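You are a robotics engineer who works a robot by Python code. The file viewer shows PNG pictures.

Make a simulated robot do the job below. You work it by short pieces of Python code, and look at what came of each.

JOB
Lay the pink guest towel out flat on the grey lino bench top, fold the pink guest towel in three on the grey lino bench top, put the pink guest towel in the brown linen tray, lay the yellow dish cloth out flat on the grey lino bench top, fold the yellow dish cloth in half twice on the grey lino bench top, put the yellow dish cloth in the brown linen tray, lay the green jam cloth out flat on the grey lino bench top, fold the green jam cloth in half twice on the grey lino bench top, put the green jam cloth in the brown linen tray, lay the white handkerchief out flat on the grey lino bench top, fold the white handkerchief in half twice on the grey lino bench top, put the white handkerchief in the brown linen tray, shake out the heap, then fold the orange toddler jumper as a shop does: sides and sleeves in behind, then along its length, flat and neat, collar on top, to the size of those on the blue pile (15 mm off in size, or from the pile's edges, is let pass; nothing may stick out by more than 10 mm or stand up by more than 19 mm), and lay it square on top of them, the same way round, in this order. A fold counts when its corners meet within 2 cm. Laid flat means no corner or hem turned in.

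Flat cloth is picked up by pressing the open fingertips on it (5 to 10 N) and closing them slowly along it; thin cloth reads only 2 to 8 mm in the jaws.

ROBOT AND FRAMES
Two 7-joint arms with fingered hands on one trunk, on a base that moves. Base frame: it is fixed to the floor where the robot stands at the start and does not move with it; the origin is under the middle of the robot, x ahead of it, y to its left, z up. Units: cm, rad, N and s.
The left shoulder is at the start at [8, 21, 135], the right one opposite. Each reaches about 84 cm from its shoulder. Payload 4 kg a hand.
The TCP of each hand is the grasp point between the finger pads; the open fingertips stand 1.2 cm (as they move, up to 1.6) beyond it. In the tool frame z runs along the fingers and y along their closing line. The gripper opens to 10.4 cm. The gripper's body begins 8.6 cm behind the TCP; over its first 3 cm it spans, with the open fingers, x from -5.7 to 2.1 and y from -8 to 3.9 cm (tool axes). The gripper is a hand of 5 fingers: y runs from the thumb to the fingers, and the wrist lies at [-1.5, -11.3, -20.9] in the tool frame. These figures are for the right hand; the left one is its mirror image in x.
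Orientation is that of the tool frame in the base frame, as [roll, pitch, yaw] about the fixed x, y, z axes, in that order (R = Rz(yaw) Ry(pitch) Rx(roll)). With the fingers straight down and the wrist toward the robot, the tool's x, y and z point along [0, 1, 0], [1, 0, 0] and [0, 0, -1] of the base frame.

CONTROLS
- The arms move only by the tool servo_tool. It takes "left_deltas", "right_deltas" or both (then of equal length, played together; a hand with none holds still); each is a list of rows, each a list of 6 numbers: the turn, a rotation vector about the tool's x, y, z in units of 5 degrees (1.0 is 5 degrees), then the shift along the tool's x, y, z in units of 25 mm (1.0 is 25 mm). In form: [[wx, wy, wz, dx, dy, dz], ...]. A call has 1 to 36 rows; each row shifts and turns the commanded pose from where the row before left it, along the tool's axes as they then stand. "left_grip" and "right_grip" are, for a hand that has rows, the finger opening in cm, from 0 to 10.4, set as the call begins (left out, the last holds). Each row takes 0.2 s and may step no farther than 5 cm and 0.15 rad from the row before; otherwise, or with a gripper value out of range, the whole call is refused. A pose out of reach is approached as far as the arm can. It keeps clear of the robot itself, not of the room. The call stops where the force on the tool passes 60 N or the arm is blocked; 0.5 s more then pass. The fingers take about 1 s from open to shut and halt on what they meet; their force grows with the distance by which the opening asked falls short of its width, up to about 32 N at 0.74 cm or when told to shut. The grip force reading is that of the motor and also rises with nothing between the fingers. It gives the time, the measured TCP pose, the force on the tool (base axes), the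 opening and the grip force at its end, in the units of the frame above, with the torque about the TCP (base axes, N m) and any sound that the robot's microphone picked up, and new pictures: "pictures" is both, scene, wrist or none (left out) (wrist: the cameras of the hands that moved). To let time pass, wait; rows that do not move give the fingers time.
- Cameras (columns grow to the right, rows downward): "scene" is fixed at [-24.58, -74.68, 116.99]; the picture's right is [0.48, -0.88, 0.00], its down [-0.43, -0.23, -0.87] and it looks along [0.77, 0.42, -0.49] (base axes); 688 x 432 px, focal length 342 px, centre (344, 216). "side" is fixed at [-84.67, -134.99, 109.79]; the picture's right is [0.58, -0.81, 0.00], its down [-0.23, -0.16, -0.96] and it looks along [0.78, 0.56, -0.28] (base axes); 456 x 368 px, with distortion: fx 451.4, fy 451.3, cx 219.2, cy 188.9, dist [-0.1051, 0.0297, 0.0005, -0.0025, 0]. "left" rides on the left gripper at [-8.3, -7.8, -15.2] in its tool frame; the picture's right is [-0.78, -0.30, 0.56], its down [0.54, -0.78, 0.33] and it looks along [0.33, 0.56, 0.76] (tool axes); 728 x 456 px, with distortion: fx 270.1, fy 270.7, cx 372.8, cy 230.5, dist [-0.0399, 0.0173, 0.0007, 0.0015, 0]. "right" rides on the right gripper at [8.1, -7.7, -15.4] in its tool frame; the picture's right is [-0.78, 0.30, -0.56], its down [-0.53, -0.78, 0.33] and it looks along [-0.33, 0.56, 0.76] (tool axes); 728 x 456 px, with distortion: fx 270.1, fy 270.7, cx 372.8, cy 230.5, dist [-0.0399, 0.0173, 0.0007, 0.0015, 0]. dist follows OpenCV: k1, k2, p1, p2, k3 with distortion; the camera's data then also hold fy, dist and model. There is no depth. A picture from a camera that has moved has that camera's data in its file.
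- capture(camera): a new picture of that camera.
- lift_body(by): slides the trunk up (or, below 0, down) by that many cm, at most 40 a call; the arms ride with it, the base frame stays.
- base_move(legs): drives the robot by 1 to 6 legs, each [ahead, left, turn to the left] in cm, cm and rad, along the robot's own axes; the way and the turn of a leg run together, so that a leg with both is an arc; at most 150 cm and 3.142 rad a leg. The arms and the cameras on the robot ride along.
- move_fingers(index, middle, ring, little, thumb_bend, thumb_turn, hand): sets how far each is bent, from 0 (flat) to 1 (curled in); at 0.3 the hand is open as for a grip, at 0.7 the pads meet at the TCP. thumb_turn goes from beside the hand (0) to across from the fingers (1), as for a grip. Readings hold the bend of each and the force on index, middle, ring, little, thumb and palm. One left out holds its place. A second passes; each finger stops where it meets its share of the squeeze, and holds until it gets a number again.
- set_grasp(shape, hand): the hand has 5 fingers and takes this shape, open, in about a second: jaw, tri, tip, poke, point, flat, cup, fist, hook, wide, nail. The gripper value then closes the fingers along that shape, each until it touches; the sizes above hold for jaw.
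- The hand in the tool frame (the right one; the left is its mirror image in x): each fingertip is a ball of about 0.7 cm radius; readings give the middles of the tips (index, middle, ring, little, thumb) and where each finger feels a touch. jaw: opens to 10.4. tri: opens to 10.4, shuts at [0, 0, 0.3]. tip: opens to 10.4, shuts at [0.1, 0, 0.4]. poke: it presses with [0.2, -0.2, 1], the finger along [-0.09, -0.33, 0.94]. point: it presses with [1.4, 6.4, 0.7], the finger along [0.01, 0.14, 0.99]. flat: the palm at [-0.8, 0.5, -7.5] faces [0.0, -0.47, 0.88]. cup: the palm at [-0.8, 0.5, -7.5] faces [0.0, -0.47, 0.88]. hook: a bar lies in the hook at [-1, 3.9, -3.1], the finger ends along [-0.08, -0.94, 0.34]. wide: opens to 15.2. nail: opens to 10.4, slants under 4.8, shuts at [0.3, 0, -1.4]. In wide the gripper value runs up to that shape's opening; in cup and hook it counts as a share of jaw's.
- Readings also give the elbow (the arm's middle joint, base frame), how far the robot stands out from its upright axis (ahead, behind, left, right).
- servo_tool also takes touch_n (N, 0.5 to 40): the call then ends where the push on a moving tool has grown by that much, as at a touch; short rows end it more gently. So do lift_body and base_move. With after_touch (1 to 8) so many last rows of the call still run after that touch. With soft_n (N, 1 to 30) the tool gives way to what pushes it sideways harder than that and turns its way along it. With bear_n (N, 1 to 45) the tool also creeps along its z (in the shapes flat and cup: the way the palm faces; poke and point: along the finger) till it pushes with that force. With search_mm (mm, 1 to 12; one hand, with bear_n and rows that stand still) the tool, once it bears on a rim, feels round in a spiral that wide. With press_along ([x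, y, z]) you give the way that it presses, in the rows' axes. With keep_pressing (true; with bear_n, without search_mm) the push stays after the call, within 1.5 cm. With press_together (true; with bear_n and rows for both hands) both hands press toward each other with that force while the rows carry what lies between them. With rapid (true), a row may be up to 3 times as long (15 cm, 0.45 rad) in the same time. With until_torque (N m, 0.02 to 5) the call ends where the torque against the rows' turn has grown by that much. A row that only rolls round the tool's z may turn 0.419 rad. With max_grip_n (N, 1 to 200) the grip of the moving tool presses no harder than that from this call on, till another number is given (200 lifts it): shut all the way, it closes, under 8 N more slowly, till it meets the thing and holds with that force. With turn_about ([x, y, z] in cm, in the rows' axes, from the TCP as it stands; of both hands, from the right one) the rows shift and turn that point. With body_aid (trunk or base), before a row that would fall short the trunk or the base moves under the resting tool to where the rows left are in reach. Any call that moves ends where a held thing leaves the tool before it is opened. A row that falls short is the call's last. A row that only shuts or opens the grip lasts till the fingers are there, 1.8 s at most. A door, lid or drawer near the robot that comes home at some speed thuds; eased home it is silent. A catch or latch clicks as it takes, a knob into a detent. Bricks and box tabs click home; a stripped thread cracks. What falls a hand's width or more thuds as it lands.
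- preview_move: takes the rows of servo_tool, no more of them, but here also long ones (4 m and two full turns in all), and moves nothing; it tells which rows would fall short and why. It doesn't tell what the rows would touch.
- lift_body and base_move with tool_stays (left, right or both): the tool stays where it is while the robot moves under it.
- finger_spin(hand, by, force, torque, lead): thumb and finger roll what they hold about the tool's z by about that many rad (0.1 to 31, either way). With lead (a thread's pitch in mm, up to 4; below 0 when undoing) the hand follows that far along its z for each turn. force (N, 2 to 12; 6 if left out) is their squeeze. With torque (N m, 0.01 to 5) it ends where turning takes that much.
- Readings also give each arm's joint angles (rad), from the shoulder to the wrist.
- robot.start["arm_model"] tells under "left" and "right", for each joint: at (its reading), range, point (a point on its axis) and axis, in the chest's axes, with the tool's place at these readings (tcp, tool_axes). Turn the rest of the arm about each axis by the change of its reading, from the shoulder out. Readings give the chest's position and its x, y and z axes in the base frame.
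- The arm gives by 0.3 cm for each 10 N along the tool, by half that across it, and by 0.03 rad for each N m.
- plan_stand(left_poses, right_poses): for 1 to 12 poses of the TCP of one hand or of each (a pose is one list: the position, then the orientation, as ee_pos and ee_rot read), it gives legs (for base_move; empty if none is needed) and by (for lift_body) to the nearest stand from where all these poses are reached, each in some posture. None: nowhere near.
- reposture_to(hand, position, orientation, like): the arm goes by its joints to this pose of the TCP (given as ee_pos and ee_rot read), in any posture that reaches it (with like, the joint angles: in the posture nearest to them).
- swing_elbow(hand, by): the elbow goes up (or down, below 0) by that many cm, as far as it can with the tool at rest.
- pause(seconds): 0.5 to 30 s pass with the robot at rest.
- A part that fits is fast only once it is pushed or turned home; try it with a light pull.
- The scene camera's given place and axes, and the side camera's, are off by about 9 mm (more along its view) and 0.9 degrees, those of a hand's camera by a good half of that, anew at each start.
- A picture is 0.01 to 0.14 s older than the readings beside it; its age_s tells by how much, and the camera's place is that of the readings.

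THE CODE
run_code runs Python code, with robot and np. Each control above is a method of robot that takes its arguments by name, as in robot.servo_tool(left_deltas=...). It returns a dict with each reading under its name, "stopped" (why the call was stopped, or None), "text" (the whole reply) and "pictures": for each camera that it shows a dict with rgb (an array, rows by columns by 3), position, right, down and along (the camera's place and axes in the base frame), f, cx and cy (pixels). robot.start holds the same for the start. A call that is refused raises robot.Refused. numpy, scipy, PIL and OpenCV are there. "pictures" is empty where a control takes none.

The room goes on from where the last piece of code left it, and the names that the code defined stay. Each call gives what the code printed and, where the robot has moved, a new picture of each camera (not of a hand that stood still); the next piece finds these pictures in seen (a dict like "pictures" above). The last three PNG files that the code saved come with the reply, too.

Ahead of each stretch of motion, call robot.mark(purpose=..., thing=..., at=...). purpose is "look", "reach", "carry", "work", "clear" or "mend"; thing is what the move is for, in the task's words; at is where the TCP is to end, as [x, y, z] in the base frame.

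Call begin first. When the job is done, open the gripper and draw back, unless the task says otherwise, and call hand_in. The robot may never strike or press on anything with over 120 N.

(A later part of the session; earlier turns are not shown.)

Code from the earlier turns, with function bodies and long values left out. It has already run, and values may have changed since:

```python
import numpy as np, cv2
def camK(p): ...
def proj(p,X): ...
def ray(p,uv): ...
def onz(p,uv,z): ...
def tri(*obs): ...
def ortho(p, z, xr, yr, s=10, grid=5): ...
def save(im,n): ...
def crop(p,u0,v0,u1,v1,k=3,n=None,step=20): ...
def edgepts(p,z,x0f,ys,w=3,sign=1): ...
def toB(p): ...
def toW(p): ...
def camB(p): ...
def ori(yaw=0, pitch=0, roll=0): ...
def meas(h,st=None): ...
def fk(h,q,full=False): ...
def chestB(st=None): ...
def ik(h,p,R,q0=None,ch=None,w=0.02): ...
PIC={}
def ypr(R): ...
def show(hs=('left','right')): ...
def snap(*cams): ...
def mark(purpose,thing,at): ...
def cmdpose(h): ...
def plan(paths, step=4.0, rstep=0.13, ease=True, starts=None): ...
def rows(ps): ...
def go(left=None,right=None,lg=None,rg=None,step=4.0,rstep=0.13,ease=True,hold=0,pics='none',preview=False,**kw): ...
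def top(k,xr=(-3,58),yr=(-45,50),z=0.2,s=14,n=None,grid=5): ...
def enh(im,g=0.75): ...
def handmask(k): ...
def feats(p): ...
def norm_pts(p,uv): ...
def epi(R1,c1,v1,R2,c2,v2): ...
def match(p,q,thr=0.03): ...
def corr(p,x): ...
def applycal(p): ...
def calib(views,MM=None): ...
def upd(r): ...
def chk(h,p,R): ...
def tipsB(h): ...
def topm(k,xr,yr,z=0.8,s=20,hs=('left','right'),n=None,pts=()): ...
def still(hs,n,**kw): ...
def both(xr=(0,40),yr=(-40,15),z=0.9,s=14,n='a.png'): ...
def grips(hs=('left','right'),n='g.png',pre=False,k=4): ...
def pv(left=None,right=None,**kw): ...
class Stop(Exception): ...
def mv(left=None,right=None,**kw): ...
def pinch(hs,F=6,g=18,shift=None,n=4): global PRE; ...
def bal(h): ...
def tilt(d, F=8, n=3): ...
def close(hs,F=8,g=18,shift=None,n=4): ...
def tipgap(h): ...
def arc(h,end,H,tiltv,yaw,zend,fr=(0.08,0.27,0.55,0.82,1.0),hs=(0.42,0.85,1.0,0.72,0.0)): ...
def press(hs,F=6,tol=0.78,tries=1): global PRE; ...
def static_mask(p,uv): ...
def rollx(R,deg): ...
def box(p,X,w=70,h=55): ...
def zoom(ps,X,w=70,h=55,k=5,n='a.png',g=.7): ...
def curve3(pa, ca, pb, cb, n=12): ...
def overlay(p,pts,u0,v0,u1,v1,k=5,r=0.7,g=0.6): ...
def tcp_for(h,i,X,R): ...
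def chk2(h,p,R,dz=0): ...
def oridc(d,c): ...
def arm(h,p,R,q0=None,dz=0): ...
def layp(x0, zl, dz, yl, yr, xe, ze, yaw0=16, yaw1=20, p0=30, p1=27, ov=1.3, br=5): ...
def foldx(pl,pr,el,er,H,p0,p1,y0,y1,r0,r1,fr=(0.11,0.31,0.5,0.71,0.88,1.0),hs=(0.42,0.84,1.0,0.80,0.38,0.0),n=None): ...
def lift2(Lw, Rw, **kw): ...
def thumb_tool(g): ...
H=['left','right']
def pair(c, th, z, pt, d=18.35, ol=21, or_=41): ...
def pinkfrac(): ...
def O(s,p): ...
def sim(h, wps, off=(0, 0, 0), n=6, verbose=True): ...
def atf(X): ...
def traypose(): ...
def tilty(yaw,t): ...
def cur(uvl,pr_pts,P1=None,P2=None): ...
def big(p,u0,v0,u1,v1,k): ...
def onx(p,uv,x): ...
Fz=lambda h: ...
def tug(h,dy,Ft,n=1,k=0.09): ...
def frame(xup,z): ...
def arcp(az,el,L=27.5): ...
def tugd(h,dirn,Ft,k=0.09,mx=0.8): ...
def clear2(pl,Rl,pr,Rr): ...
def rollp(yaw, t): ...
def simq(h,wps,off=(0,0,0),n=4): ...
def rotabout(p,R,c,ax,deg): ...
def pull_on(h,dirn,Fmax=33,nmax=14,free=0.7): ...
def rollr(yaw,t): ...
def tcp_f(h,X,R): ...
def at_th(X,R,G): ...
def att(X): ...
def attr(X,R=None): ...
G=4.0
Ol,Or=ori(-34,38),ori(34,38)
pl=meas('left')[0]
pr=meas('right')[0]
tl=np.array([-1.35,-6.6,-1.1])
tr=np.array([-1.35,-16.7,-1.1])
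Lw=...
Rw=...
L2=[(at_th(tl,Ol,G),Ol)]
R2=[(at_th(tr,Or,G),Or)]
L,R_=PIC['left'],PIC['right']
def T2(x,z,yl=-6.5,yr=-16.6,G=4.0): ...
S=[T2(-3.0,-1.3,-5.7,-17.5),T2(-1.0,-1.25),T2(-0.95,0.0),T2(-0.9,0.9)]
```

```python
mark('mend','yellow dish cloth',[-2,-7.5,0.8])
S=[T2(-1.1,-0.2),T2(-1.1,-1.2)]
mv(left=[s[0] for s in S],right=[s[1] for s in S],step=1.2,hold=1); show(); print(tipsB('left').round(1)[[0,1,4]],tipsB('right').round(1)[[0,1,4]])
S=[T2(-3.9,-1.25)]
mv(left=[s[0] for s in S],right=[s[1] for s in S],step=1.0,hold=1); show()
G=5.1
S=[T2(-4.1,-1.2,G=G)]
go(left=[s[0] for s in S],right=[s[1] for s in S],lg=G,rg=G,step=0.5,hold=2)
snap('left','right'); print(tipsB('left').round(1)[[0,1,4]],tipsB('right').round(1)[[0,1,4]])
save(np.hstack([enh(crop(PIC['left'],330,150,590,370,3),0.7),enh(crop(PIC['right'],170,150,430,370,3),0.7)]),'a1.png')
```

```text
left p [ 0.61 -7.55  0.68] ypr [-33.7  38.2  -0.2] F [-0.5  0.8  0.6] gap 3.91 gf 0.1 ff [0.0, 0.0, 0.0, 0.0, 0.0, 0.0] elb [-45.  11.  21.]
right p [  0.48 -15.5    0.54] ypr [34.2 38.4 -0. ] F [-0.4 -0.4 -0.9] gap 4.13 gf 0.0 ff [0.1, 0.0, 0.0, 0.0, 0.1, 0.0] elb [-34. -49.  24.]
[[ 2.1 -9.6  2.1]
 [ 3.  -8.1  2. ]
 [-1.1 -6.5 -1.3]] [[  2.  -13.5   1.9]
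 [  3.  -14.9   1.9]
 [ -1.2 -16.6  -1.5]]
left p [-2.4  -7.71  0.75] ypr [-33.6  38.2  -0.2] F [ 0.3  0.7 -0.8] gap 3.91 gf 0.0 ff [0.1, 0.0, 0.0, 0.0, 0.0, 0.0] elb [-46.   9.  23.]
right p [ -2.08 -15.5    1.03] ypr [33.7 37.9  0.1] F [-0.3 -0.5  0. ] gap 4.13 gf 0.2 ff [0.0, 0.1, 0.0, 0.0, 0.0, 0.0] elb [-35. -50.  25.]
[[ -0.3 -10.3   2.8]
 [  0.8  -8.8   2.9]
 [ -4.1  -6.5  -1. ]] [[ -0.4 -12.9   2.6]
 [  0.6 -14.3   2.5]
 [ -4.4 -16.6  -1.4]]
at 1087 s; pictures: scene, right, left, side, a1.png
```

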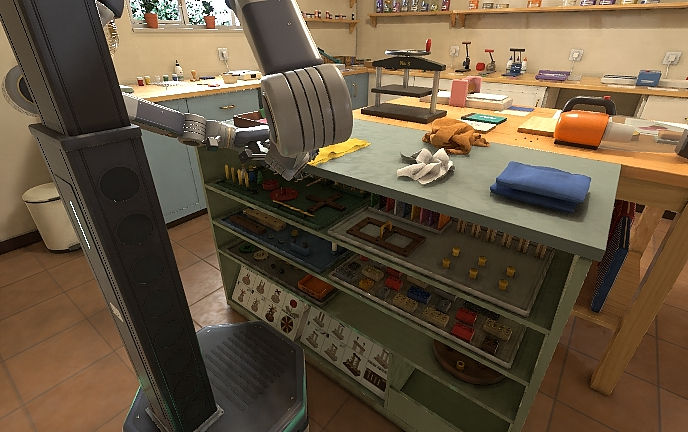

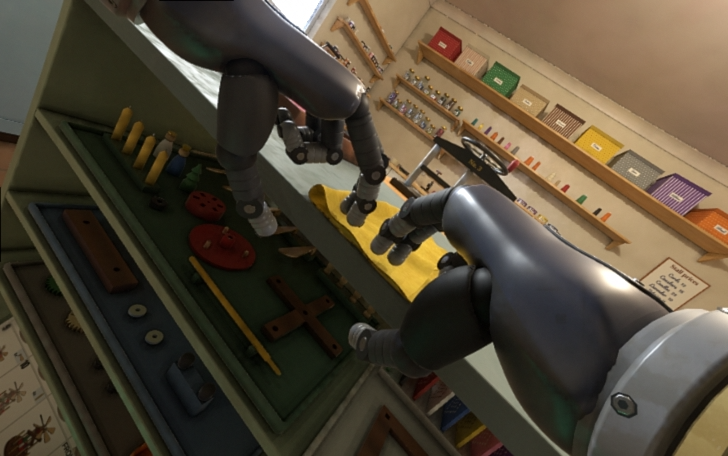

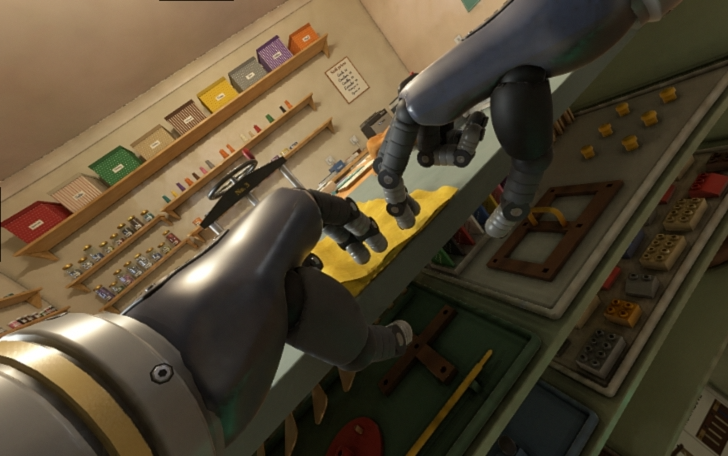

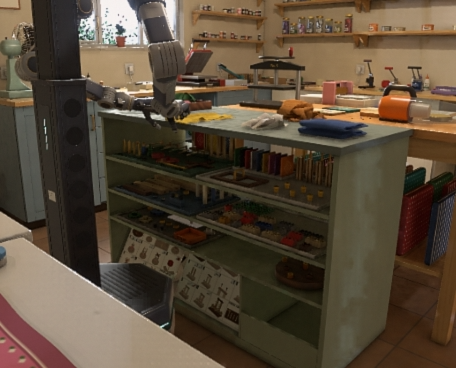

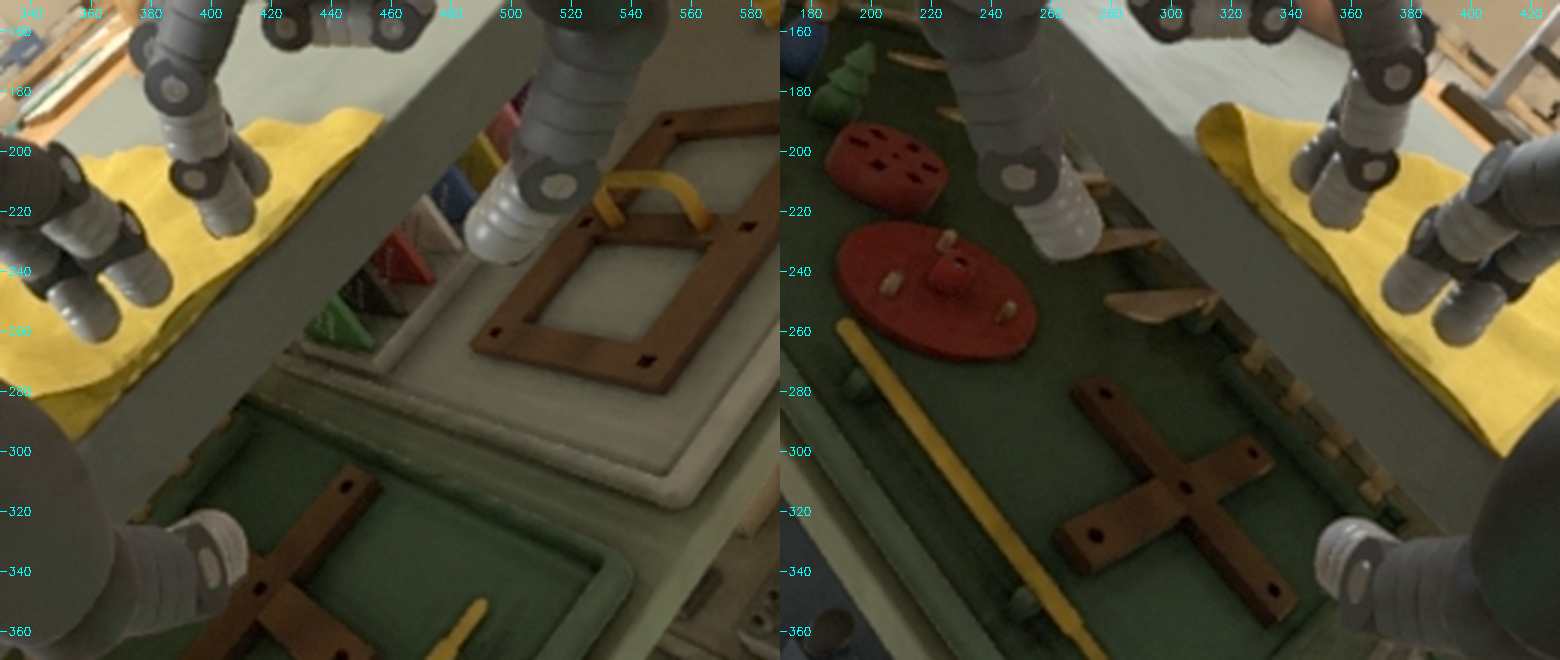

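```python
G=8.0
S=[T2(-3.8,-2.2,-5.6,-18.0,G=G),T2(-1.9,-2.6,-5.2,-18.5,G=G),T2(-1.9,-3.6,-5.2,-18.5,G=G)]
print([round(clear2(*s[0],*s[1])[0],1) for s in S],simq('left',[s[0] for s in S]),simq('right',[s[1] for s in S]))
mv(left=[s[0] for s in S[:2]],right=[s[1] for s in S[:2]],lg=G,rg=G,step=0.9,hold=1); print(tipsB('left').round(1)[[0,1,4]],tipsB('right').round(1)[[0,1,4]])
mv(left=[S[2][0]],right=[S[2][1]],step=1)
DN=[float(v) for v in Ol.T@[0,0,-1]]
still(H,4,bear_n=2.5,press_along=DN); show(); print(tipsB('left').round(1)[[0,1,4]],tipsB('right').round(1)[[0,1,4]])
snap('left','right')
save(np.hstack([enh(crop(PIC['left'],330,150,590,370,3),0.7),enh(crop(PIC['right'],170,150,430,370,3),0.7)]),'a1.png')
```

```text
[np.float64(3.7), np.float64(4.6), np.float64(4.6)] (0.0, np.float64(0.47), array([-44.,  10.,  21.]), array([ 0.18, -0.57, -0.3 ,  1.66,  1.75, -0.45, -2.08])) (0.0, np.float64(0.36), array([-33., -50.,  24.]), array([-1.3 , -0.76,  0.36,  1.68,  1.  ,  0.41, -0.59]))
[[  4.  -10.    3.1]
 [  4.9  -8.6   3. ]
 [ -1.8  -5.   -2.8]] [[  3.7 -13.7   3.3]
 [  4.7 -15.1   3.3]
 [ -2.3 -18.5  -2.4]]
left p [ 0.8  -7.17 -0.68] ypr [-33.8  38.1  -0.2] F [-0.6  0.3  0. ] gap 8.13 gf 0.0 ff [0.0, 0.0, 0.0, 0.0, 0.0, 0.0] elb [-44.  10.  21.]
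right p [  1.28 -16.56  -0.67] ypr [34.3 38.  -0.3] F [-0.6 -0.5  0.4] gap 7.81 gf 0.0 ff [0.1, 0.0, 0.1, 0.0, 0.0, 0.0] elb [-33. -50.  24.]
[[  3.6 -10.1   2. ]
 [  4.5  -8.7   1.9]
 [ -2.1  -5.1  -3.9]] [[  4.1 -13.7   1.9]
 [  5.1 -15.1   1.9]
 [ -1.8 -18.5  -3.8]]
at 1091 s; pictures: scene, right, left, side, a1.png
```

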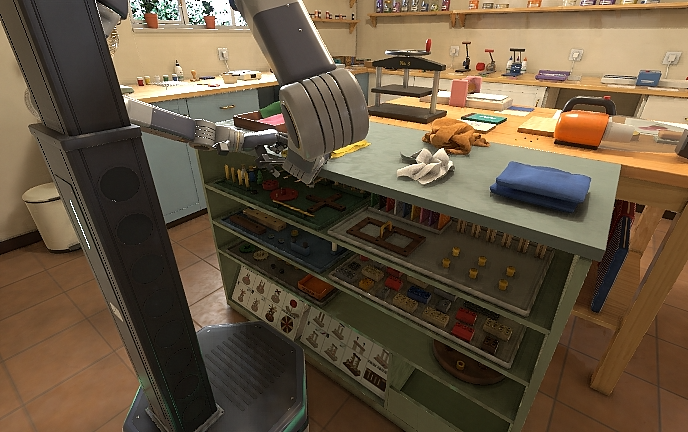

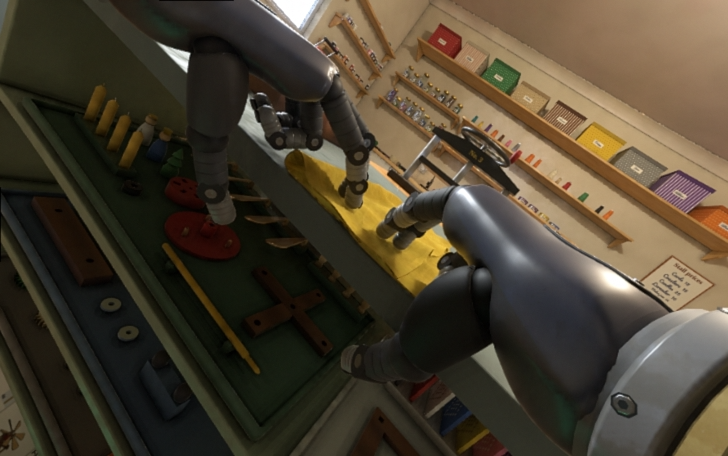

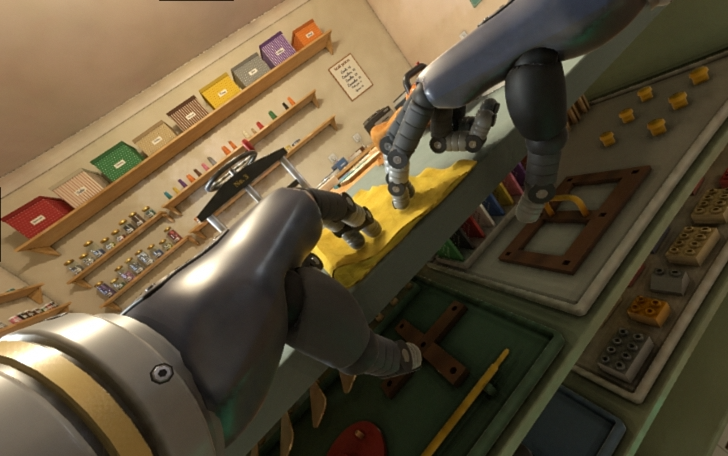

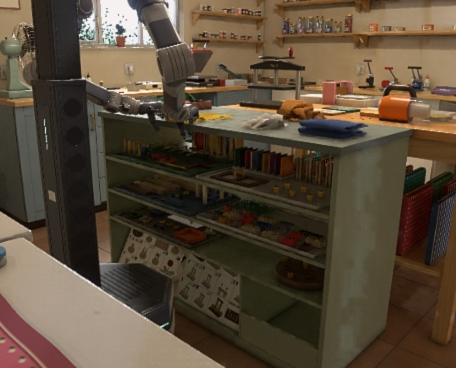

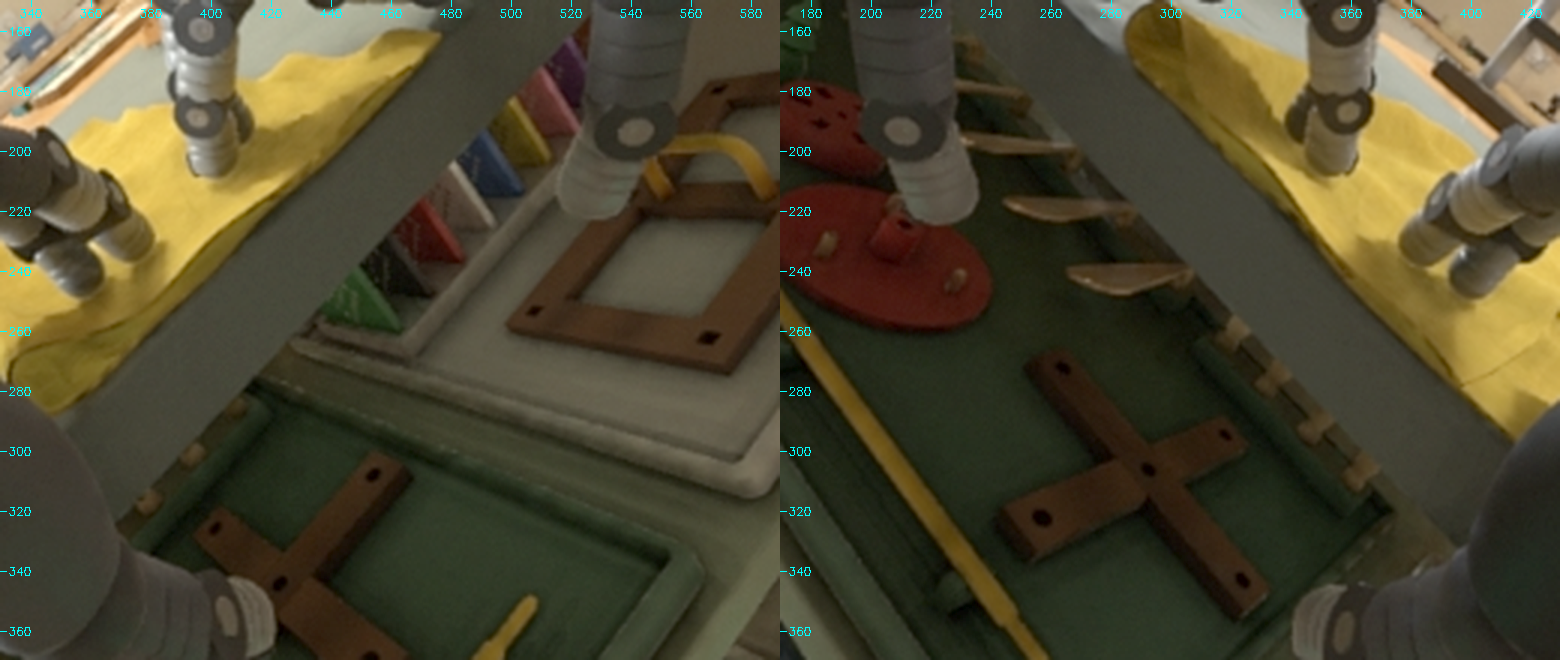

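```python
L,R_=PIC['left'],PIC['right']
print(tri((L,(469,171)),(R_,(397,278))),onx(L,(476,161),0.0))
still(H,4,bear_n=3.5,press_along=DN); show(); print(tipsB('left').round(1)[[0,1,4]],tipsB('right').round(1)[[0,1,4]])
if min(Fz('left')[2],Fz('right')[2])>1.5:
    pl,Rl=cmdpose('left'); pr,Rr=cmdpose('right')
    mv(left=[(pl+[-3.0,0,0],Rl)],right=[(pr+[-3.0,0,0],Rr)],step=0.8,bear_n=3,press_along=DN); show()
    print(tipsB('left').round(1)[[0,1,4]],tipsB('right').round(1)[[0,1,4]])
snap('left','right')
save(np.hstack([enh(crop(PIC['left'],330,150,590,370,3),0.7),enh(crop(PIC['right'],170,150,430,370,3),0.7)]),'a1.png')
```

```text
(array([ -0.41297942, -17.24727592,   1.04995659]), [0.08, 0.08]) [  0.         -18.58062107   0.95128811]
left p [ 0.97 -7.13 -0.76] ypr [-33.7  38.4  -0.2] F [0.2 0.1 3.3] gap 8.26 gf 0.0 ff [0.0, 0.0, 0.1, 0.0, 0.0, 0.0] elb [-43.   9.  20.]
right p [  1.15 -16.61  -0.89] ypr [34.2 38.4 -0.1] F [-0.7 -1.   2.7] gap 7.84 gf 0.1 ff [0.0, 0.0, 0.0, 0.1, 0.1, 0.0] elb [-33. -50.  24.]
[[  3.8 -10.1   1.9]
 [  4.8  -8.6   1.9]
 [ -1.9  -5.1  -4. ]] [[  4.  -13.6   1.7]
 [  5.  -15.1   1.8]
 [ -1.9 -18.6  -4. ]]
left p [-2.02 -7.14 -0.84] ypr [-33.7  38.5  -0.2] F [ 1.5 -0.6  3.9] gap 8.22 gf 0.0 ff [0.0, 0.0, 0.1, 0.1, 0.1, 0.0] elb [-46.   8.  23.]
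right p [ -1.69 -16.51  -0.77] ypr [34.1 38.3 -0.1] F [ 1.3 -0.4  3.7] gap 7.81 gf 0.0 ff [0.0, 0.1, 0.1, 0.1, 0.0, 0.0] elb [-34. -50.  25.]
[[  0.8 -10.1   1.8]
 [  1.7  -8.5   1.8]
 [ -4.9  -5.1  -4.1]] [[  1.1 -13.6   1.9]
 [  2.  -15.    1.8]
 [ -4.7 -18.5  -3.9]]
at 1094 s; pictures: scene, right, left, side, a1.png
```

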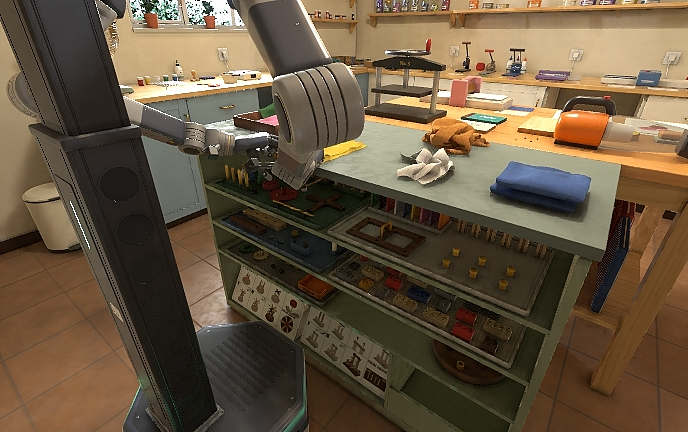

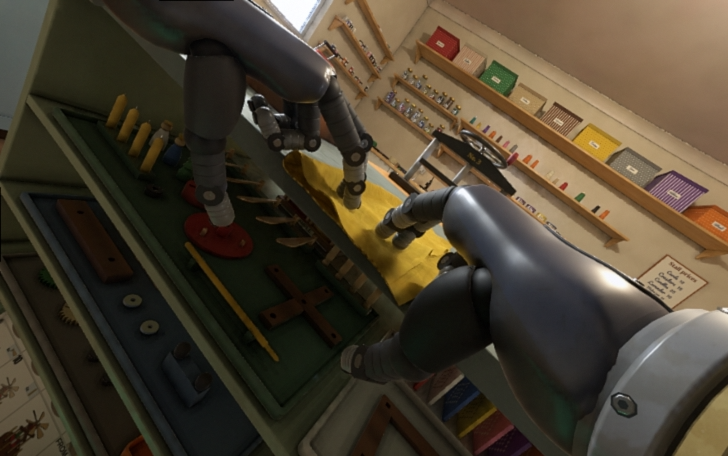

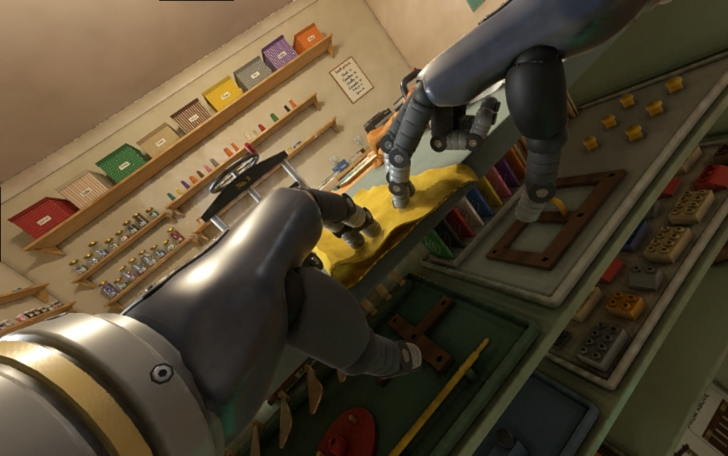

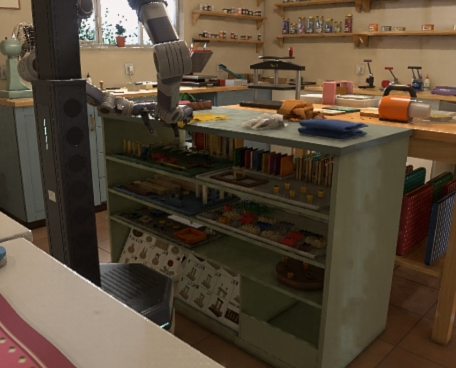

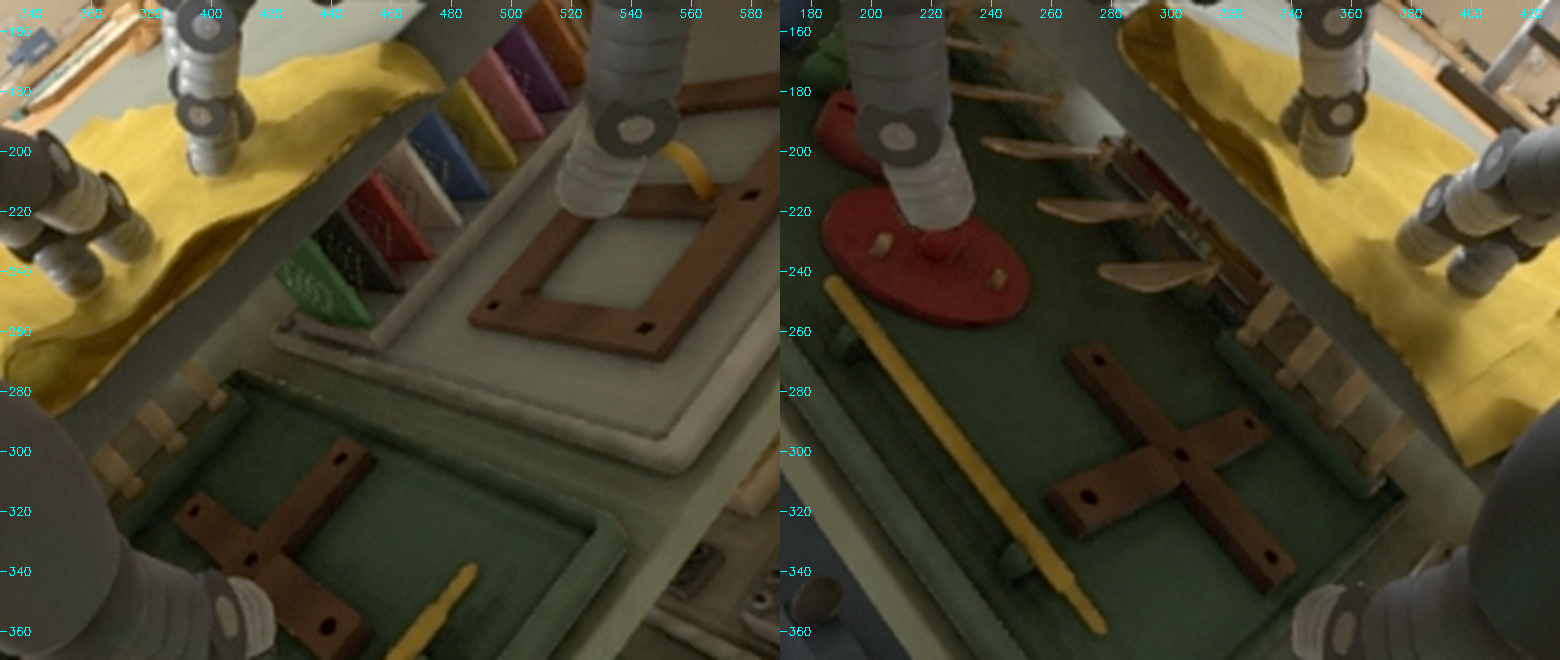

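```python
L,R_=PIC['left'],PIC['right']
print(tri((L,(477,180)),(R_,(398,304))),tri((L,(468,181)),(R_,(385,278))))
def fm_tool(G): return np.array([0,(G+1.5)/2,0.35])
pl,Rl=cmdpose('left'); pr,Rr=cmdpose('right')
G2=3.6
dl_=Rl@(fm_tool(8)-fm_tool(G2)); dr_=Rr@(fm_tool(8)-fm_tool(G2))
mark('reach','yellow dish cloth',[-0.5,-7.2,2.3])
r=go(left=[(pl+dl_+[0,0,0.25],Rl)],right=[(pr+dr_+[0,0,0.25],Rr)],lg=G2,rg=G2,step=0.75,ease=False,hold=2,max_grip_n=12)
show(); print(tipsB('left').round(1)[[0,1,4]],tipsB('right').round(1)[[0,1,4]])
snap('left','right')
save(np.hstack([enh(crop(PIC['left'],330,150,590,370,3),0.7),enh(crop(PIC['right'],170,150,430,370,3),0.7)]),'a1.png')
```

```text
(array([ -2.11773377, -18.29561708,  -0.67446786]), [0.03, 0.03]) (array([ -3.35783199, -16.64351016,   0.39493807]), [0.08, 0.08])
left p [-0.76 -8.22  0.6 ] ypr [-33.8  38.1  -0.4] F [ 1.1 -2.2  1.8] gap 3.46 gf 9.3 ff [0.0, 0.1, 0.1, 0.0, 0.1, 0.0] elb [-45.   9.  22.]
right p [ -0.27 -15.47   0.95] ypr [34.2 38.2 -0.1] F [1.8 1.3 2.9] gap 3.2 gf 6.6 ff [0.0, 0.0, 0.0, 0.0, 0.0, 0.0] elb [-35. -49.  24.]
[[  0.4 -10.1   1.7]
 [  1.5  -8.6   1.9]
 [ -2.   -7.5  -0.9]] [[  0.6 -14.    1.9]
 [  2.2 -14.9   2.5]
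 [ -1.  -15.7   0.4]]
at 1097 s; pictures: scene, right, left, side, a1.png
```

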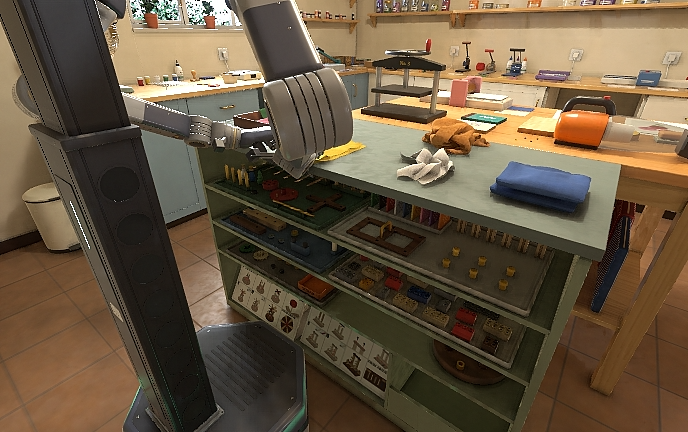

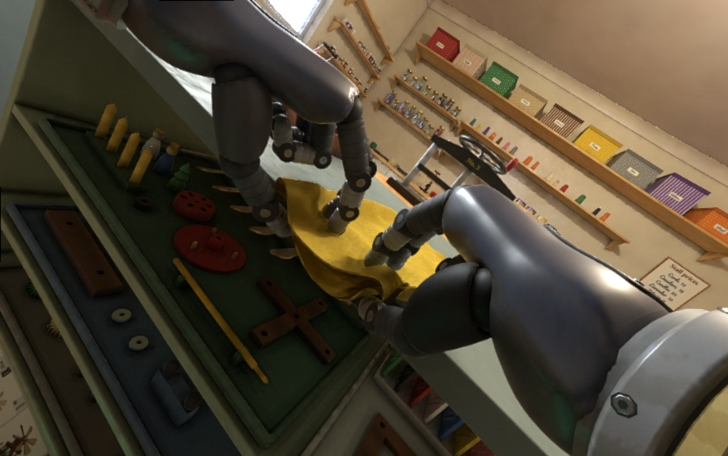

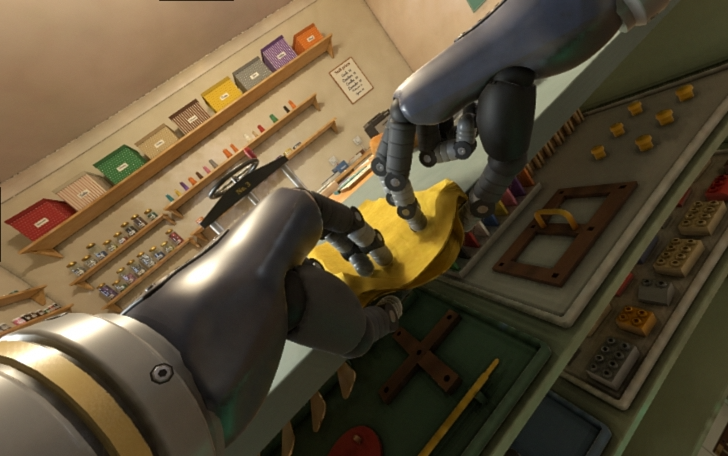

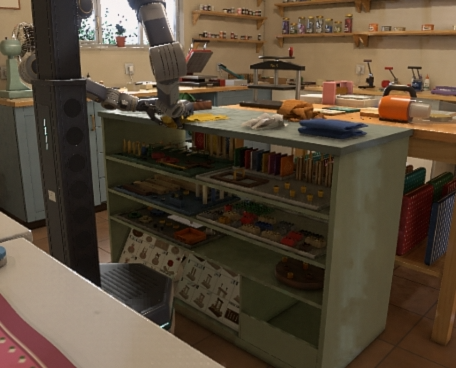

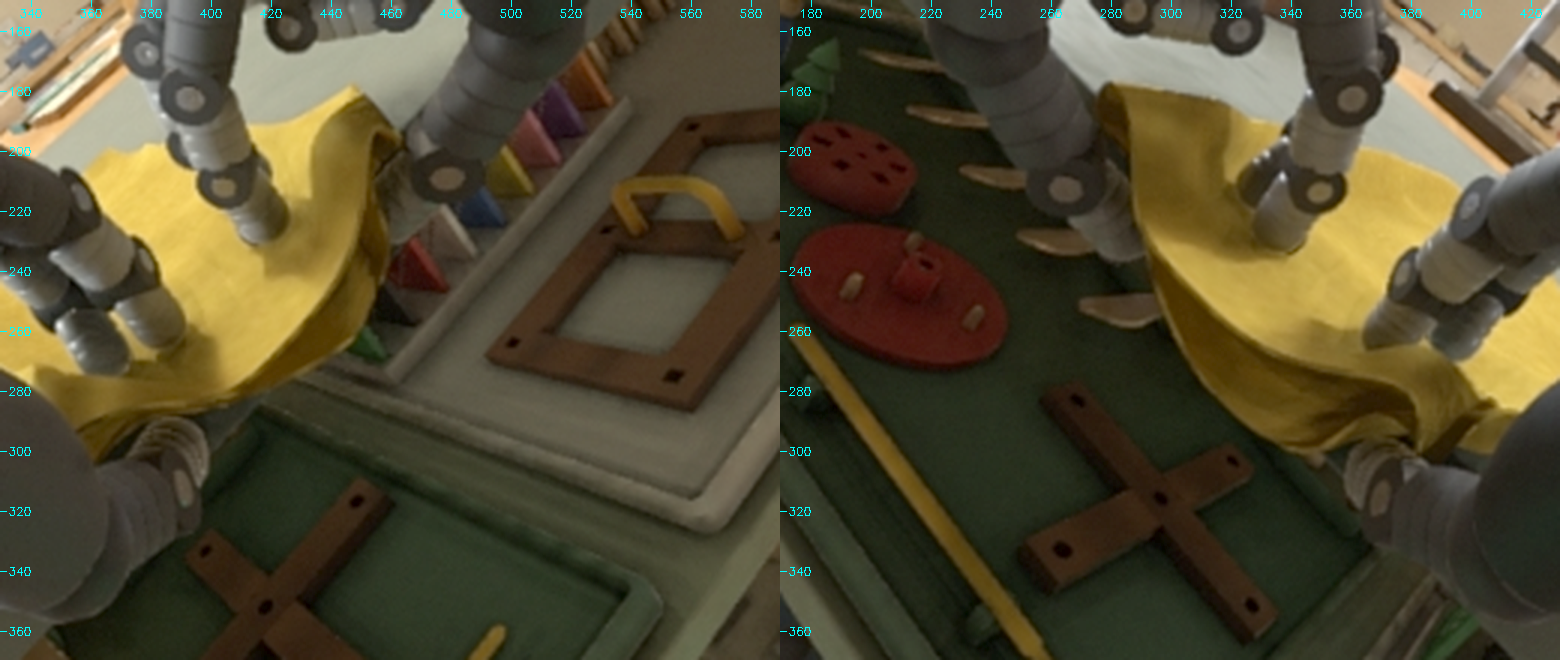

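```python
save(np.hstack([enh(crop(PIC['left'],410,165,510,275,7,step=10),0.55),enh(crop(PIC['right'],320,240,440,350,7,step=10),0.55)]),'a1.png')
save(np.hstack([enh(crop(PIC['left'],330,240,440,350,7,step=10),0.55),enh(crop(PIC['right'],240,165,350,275,7,step=10),0.55)]),'b1.png')
```

```text
at 1097 s; pictures: a1.png, b1.png
```

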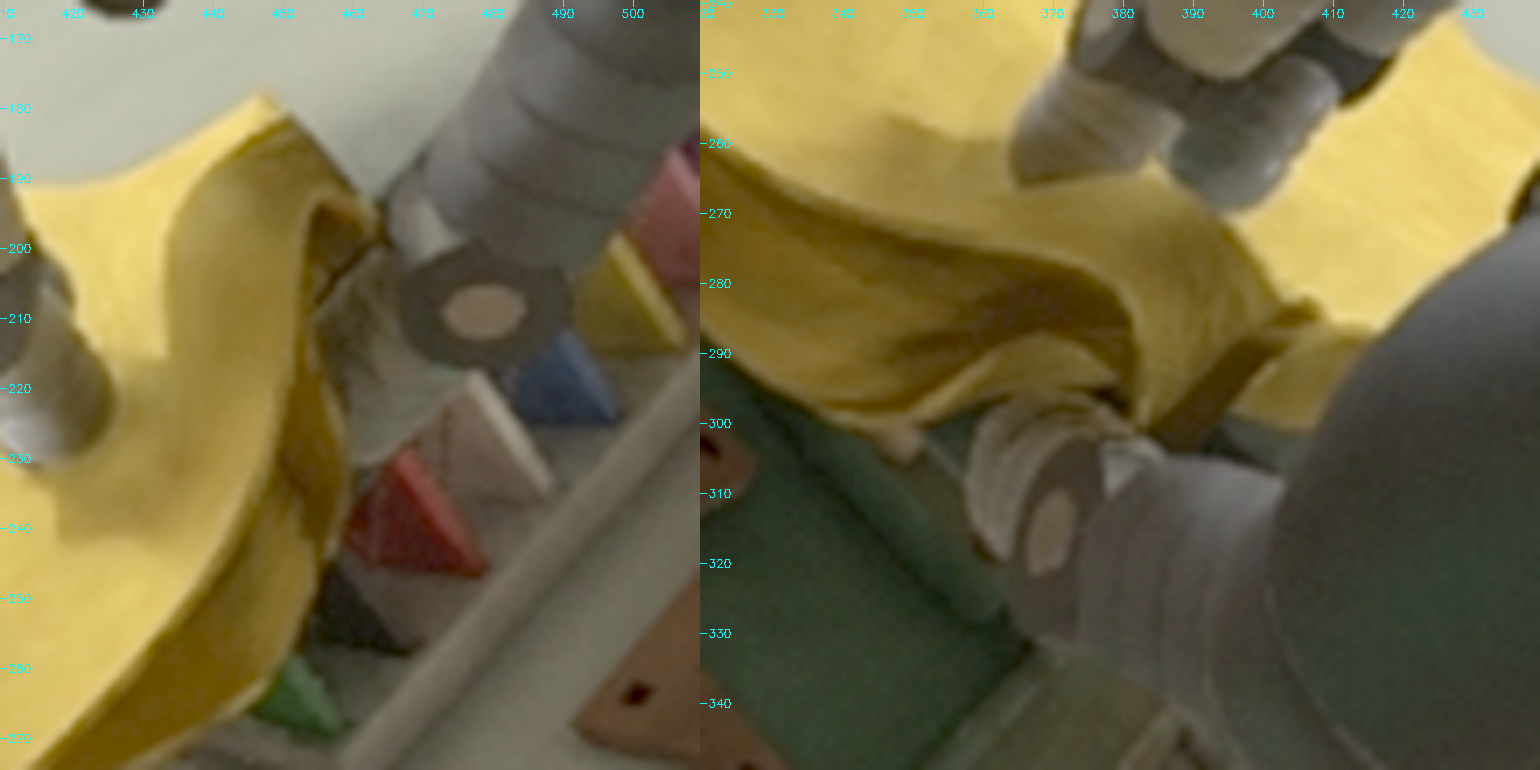

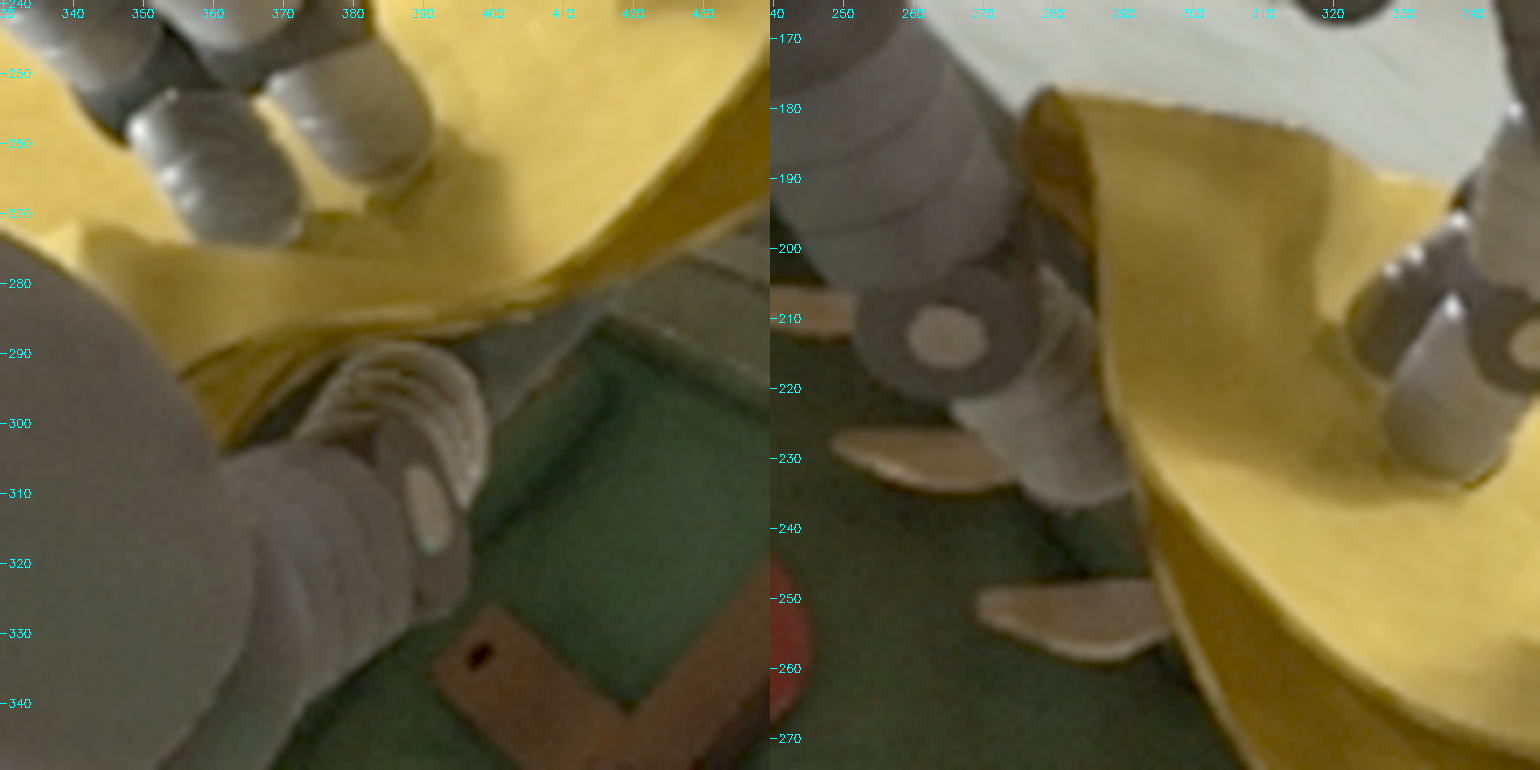

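```python
pl,Rl=cmdpose('left'); pr,Rr=cmdpose('right')
r=lift2([(pl+[0.1,0.3,0.6],Rl),(pl+[0.4,0.7,1.3],Rl)],[(pr+[-0.5,-0.4,0.4],Rr),(pr+[-0.3,-1.0,0.9],Rr)],step=0.6,hold=2)
show(); print(tipsB('left').round(1)[[0,1,4]],tipsB('right').round(1)[[0,1,4]])
snap('left','right')
save(np.hstack([enh(crop(PIC['left'],330,150,590,370,3),0.6),enh(crop(PIC['right'],170,150,430,370,3),0.6)]),'a1.png')
```

```text
stopped: stopped in row 6 (right hand): the held thing left the tool; the commanded pose is now the measured one
left p [-0.35 -7.51  1.84] ypr [-33.6  38.1  -0.2] F [ 0.  -0.1 -0.4] gap 3.4 gf 0.1 ff [0.0, 0.0, 0.0, 0.1, 0.1, 0.0] elb [-46.  10.  22.]
right p [ -0.53 -16.45   1.75] ypr [34.1 38.  -0.2] F [-0.1 -0.9  1. ] gap 3.58 gf 0.0 ff [0.0, 0.0, 0.0, 0.0, 0.0, 0.0] elb [-35. -50.  25.]
[[ 0.9 -9.4  3. ]
 [ 2.  -8.   3. ]
 [-1.9 -6.5 -0. ]] [[  0.8 -14.5   2.9]
 [  1.8 -16.    2.9]
 [ -2.1 -17.5  -0.1]]
at 1100 s; pictures: scene, right, left, side, a1.png
```

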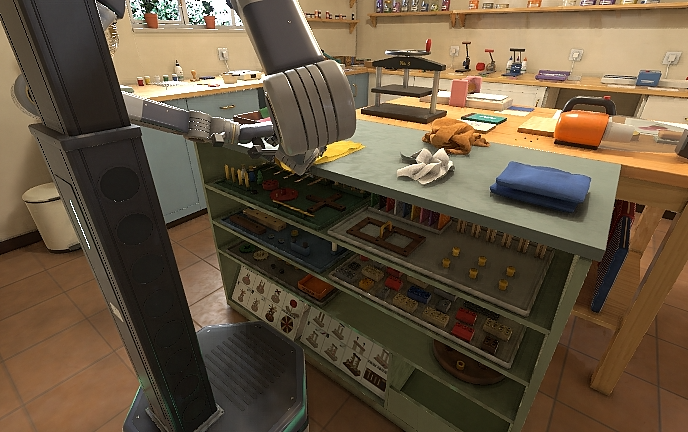

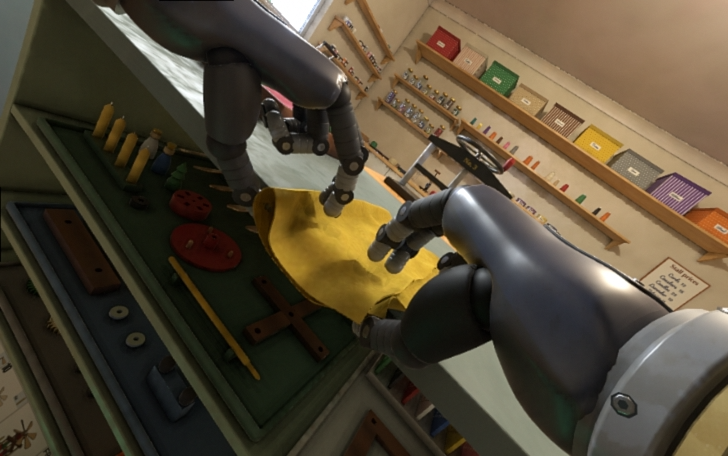

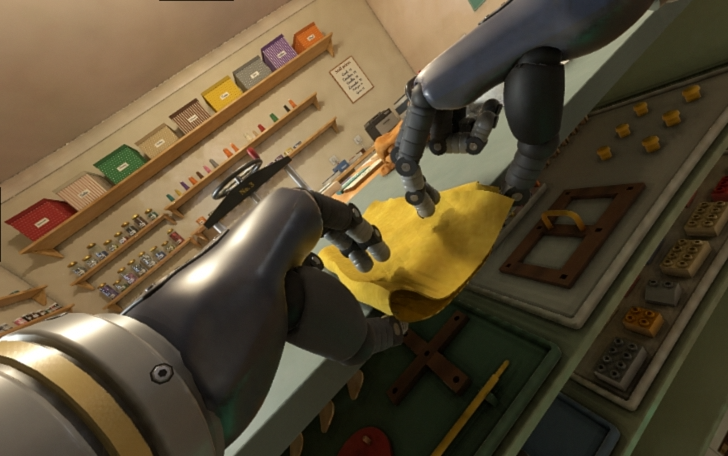

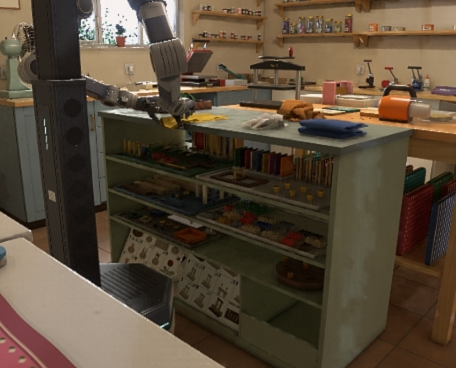

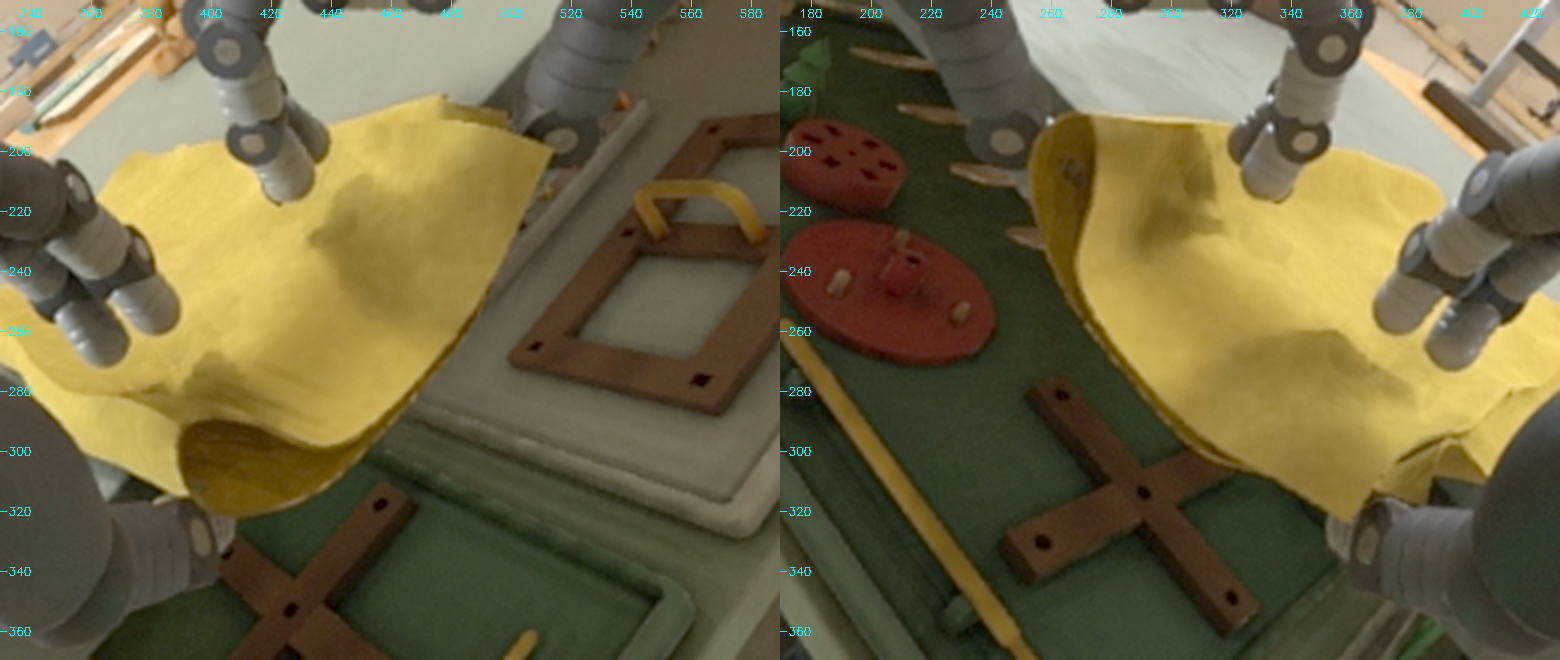

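```python
L,R_=PIC['left'],PIC['right']
print(tri((L,(513,198)),(R_,(360,323))),tri((L,(402,290)),(R_,(270,188))),tri((L,(477,182)),(R_,(392,296))))
save(np.hstack([enh(crop(PIC['left'],450,160,540,250,8,step=10),0.55),enh(crop(PIC['right'],330,265,430,355,8,step=10),0.55)]),'a1.png')
snap('side','scene'); save(np.hstack([enh(crop(PIC['side'],150,100,240,145,9,step=10),0.6)]),'b1.png')
```

```text
(array([ -4.15946541, -17.32544837,   0.93049363]), [0.03, 0.03]) (array([-4.43463032, -7.754161  ,  2.70775337]), [0.16, 0.16]) (array([ -1.8015223 , -17.53108645,   2.46991821]), [0.02, 0.02])
at 1100 s; pictures: a1.png, b1.png
```

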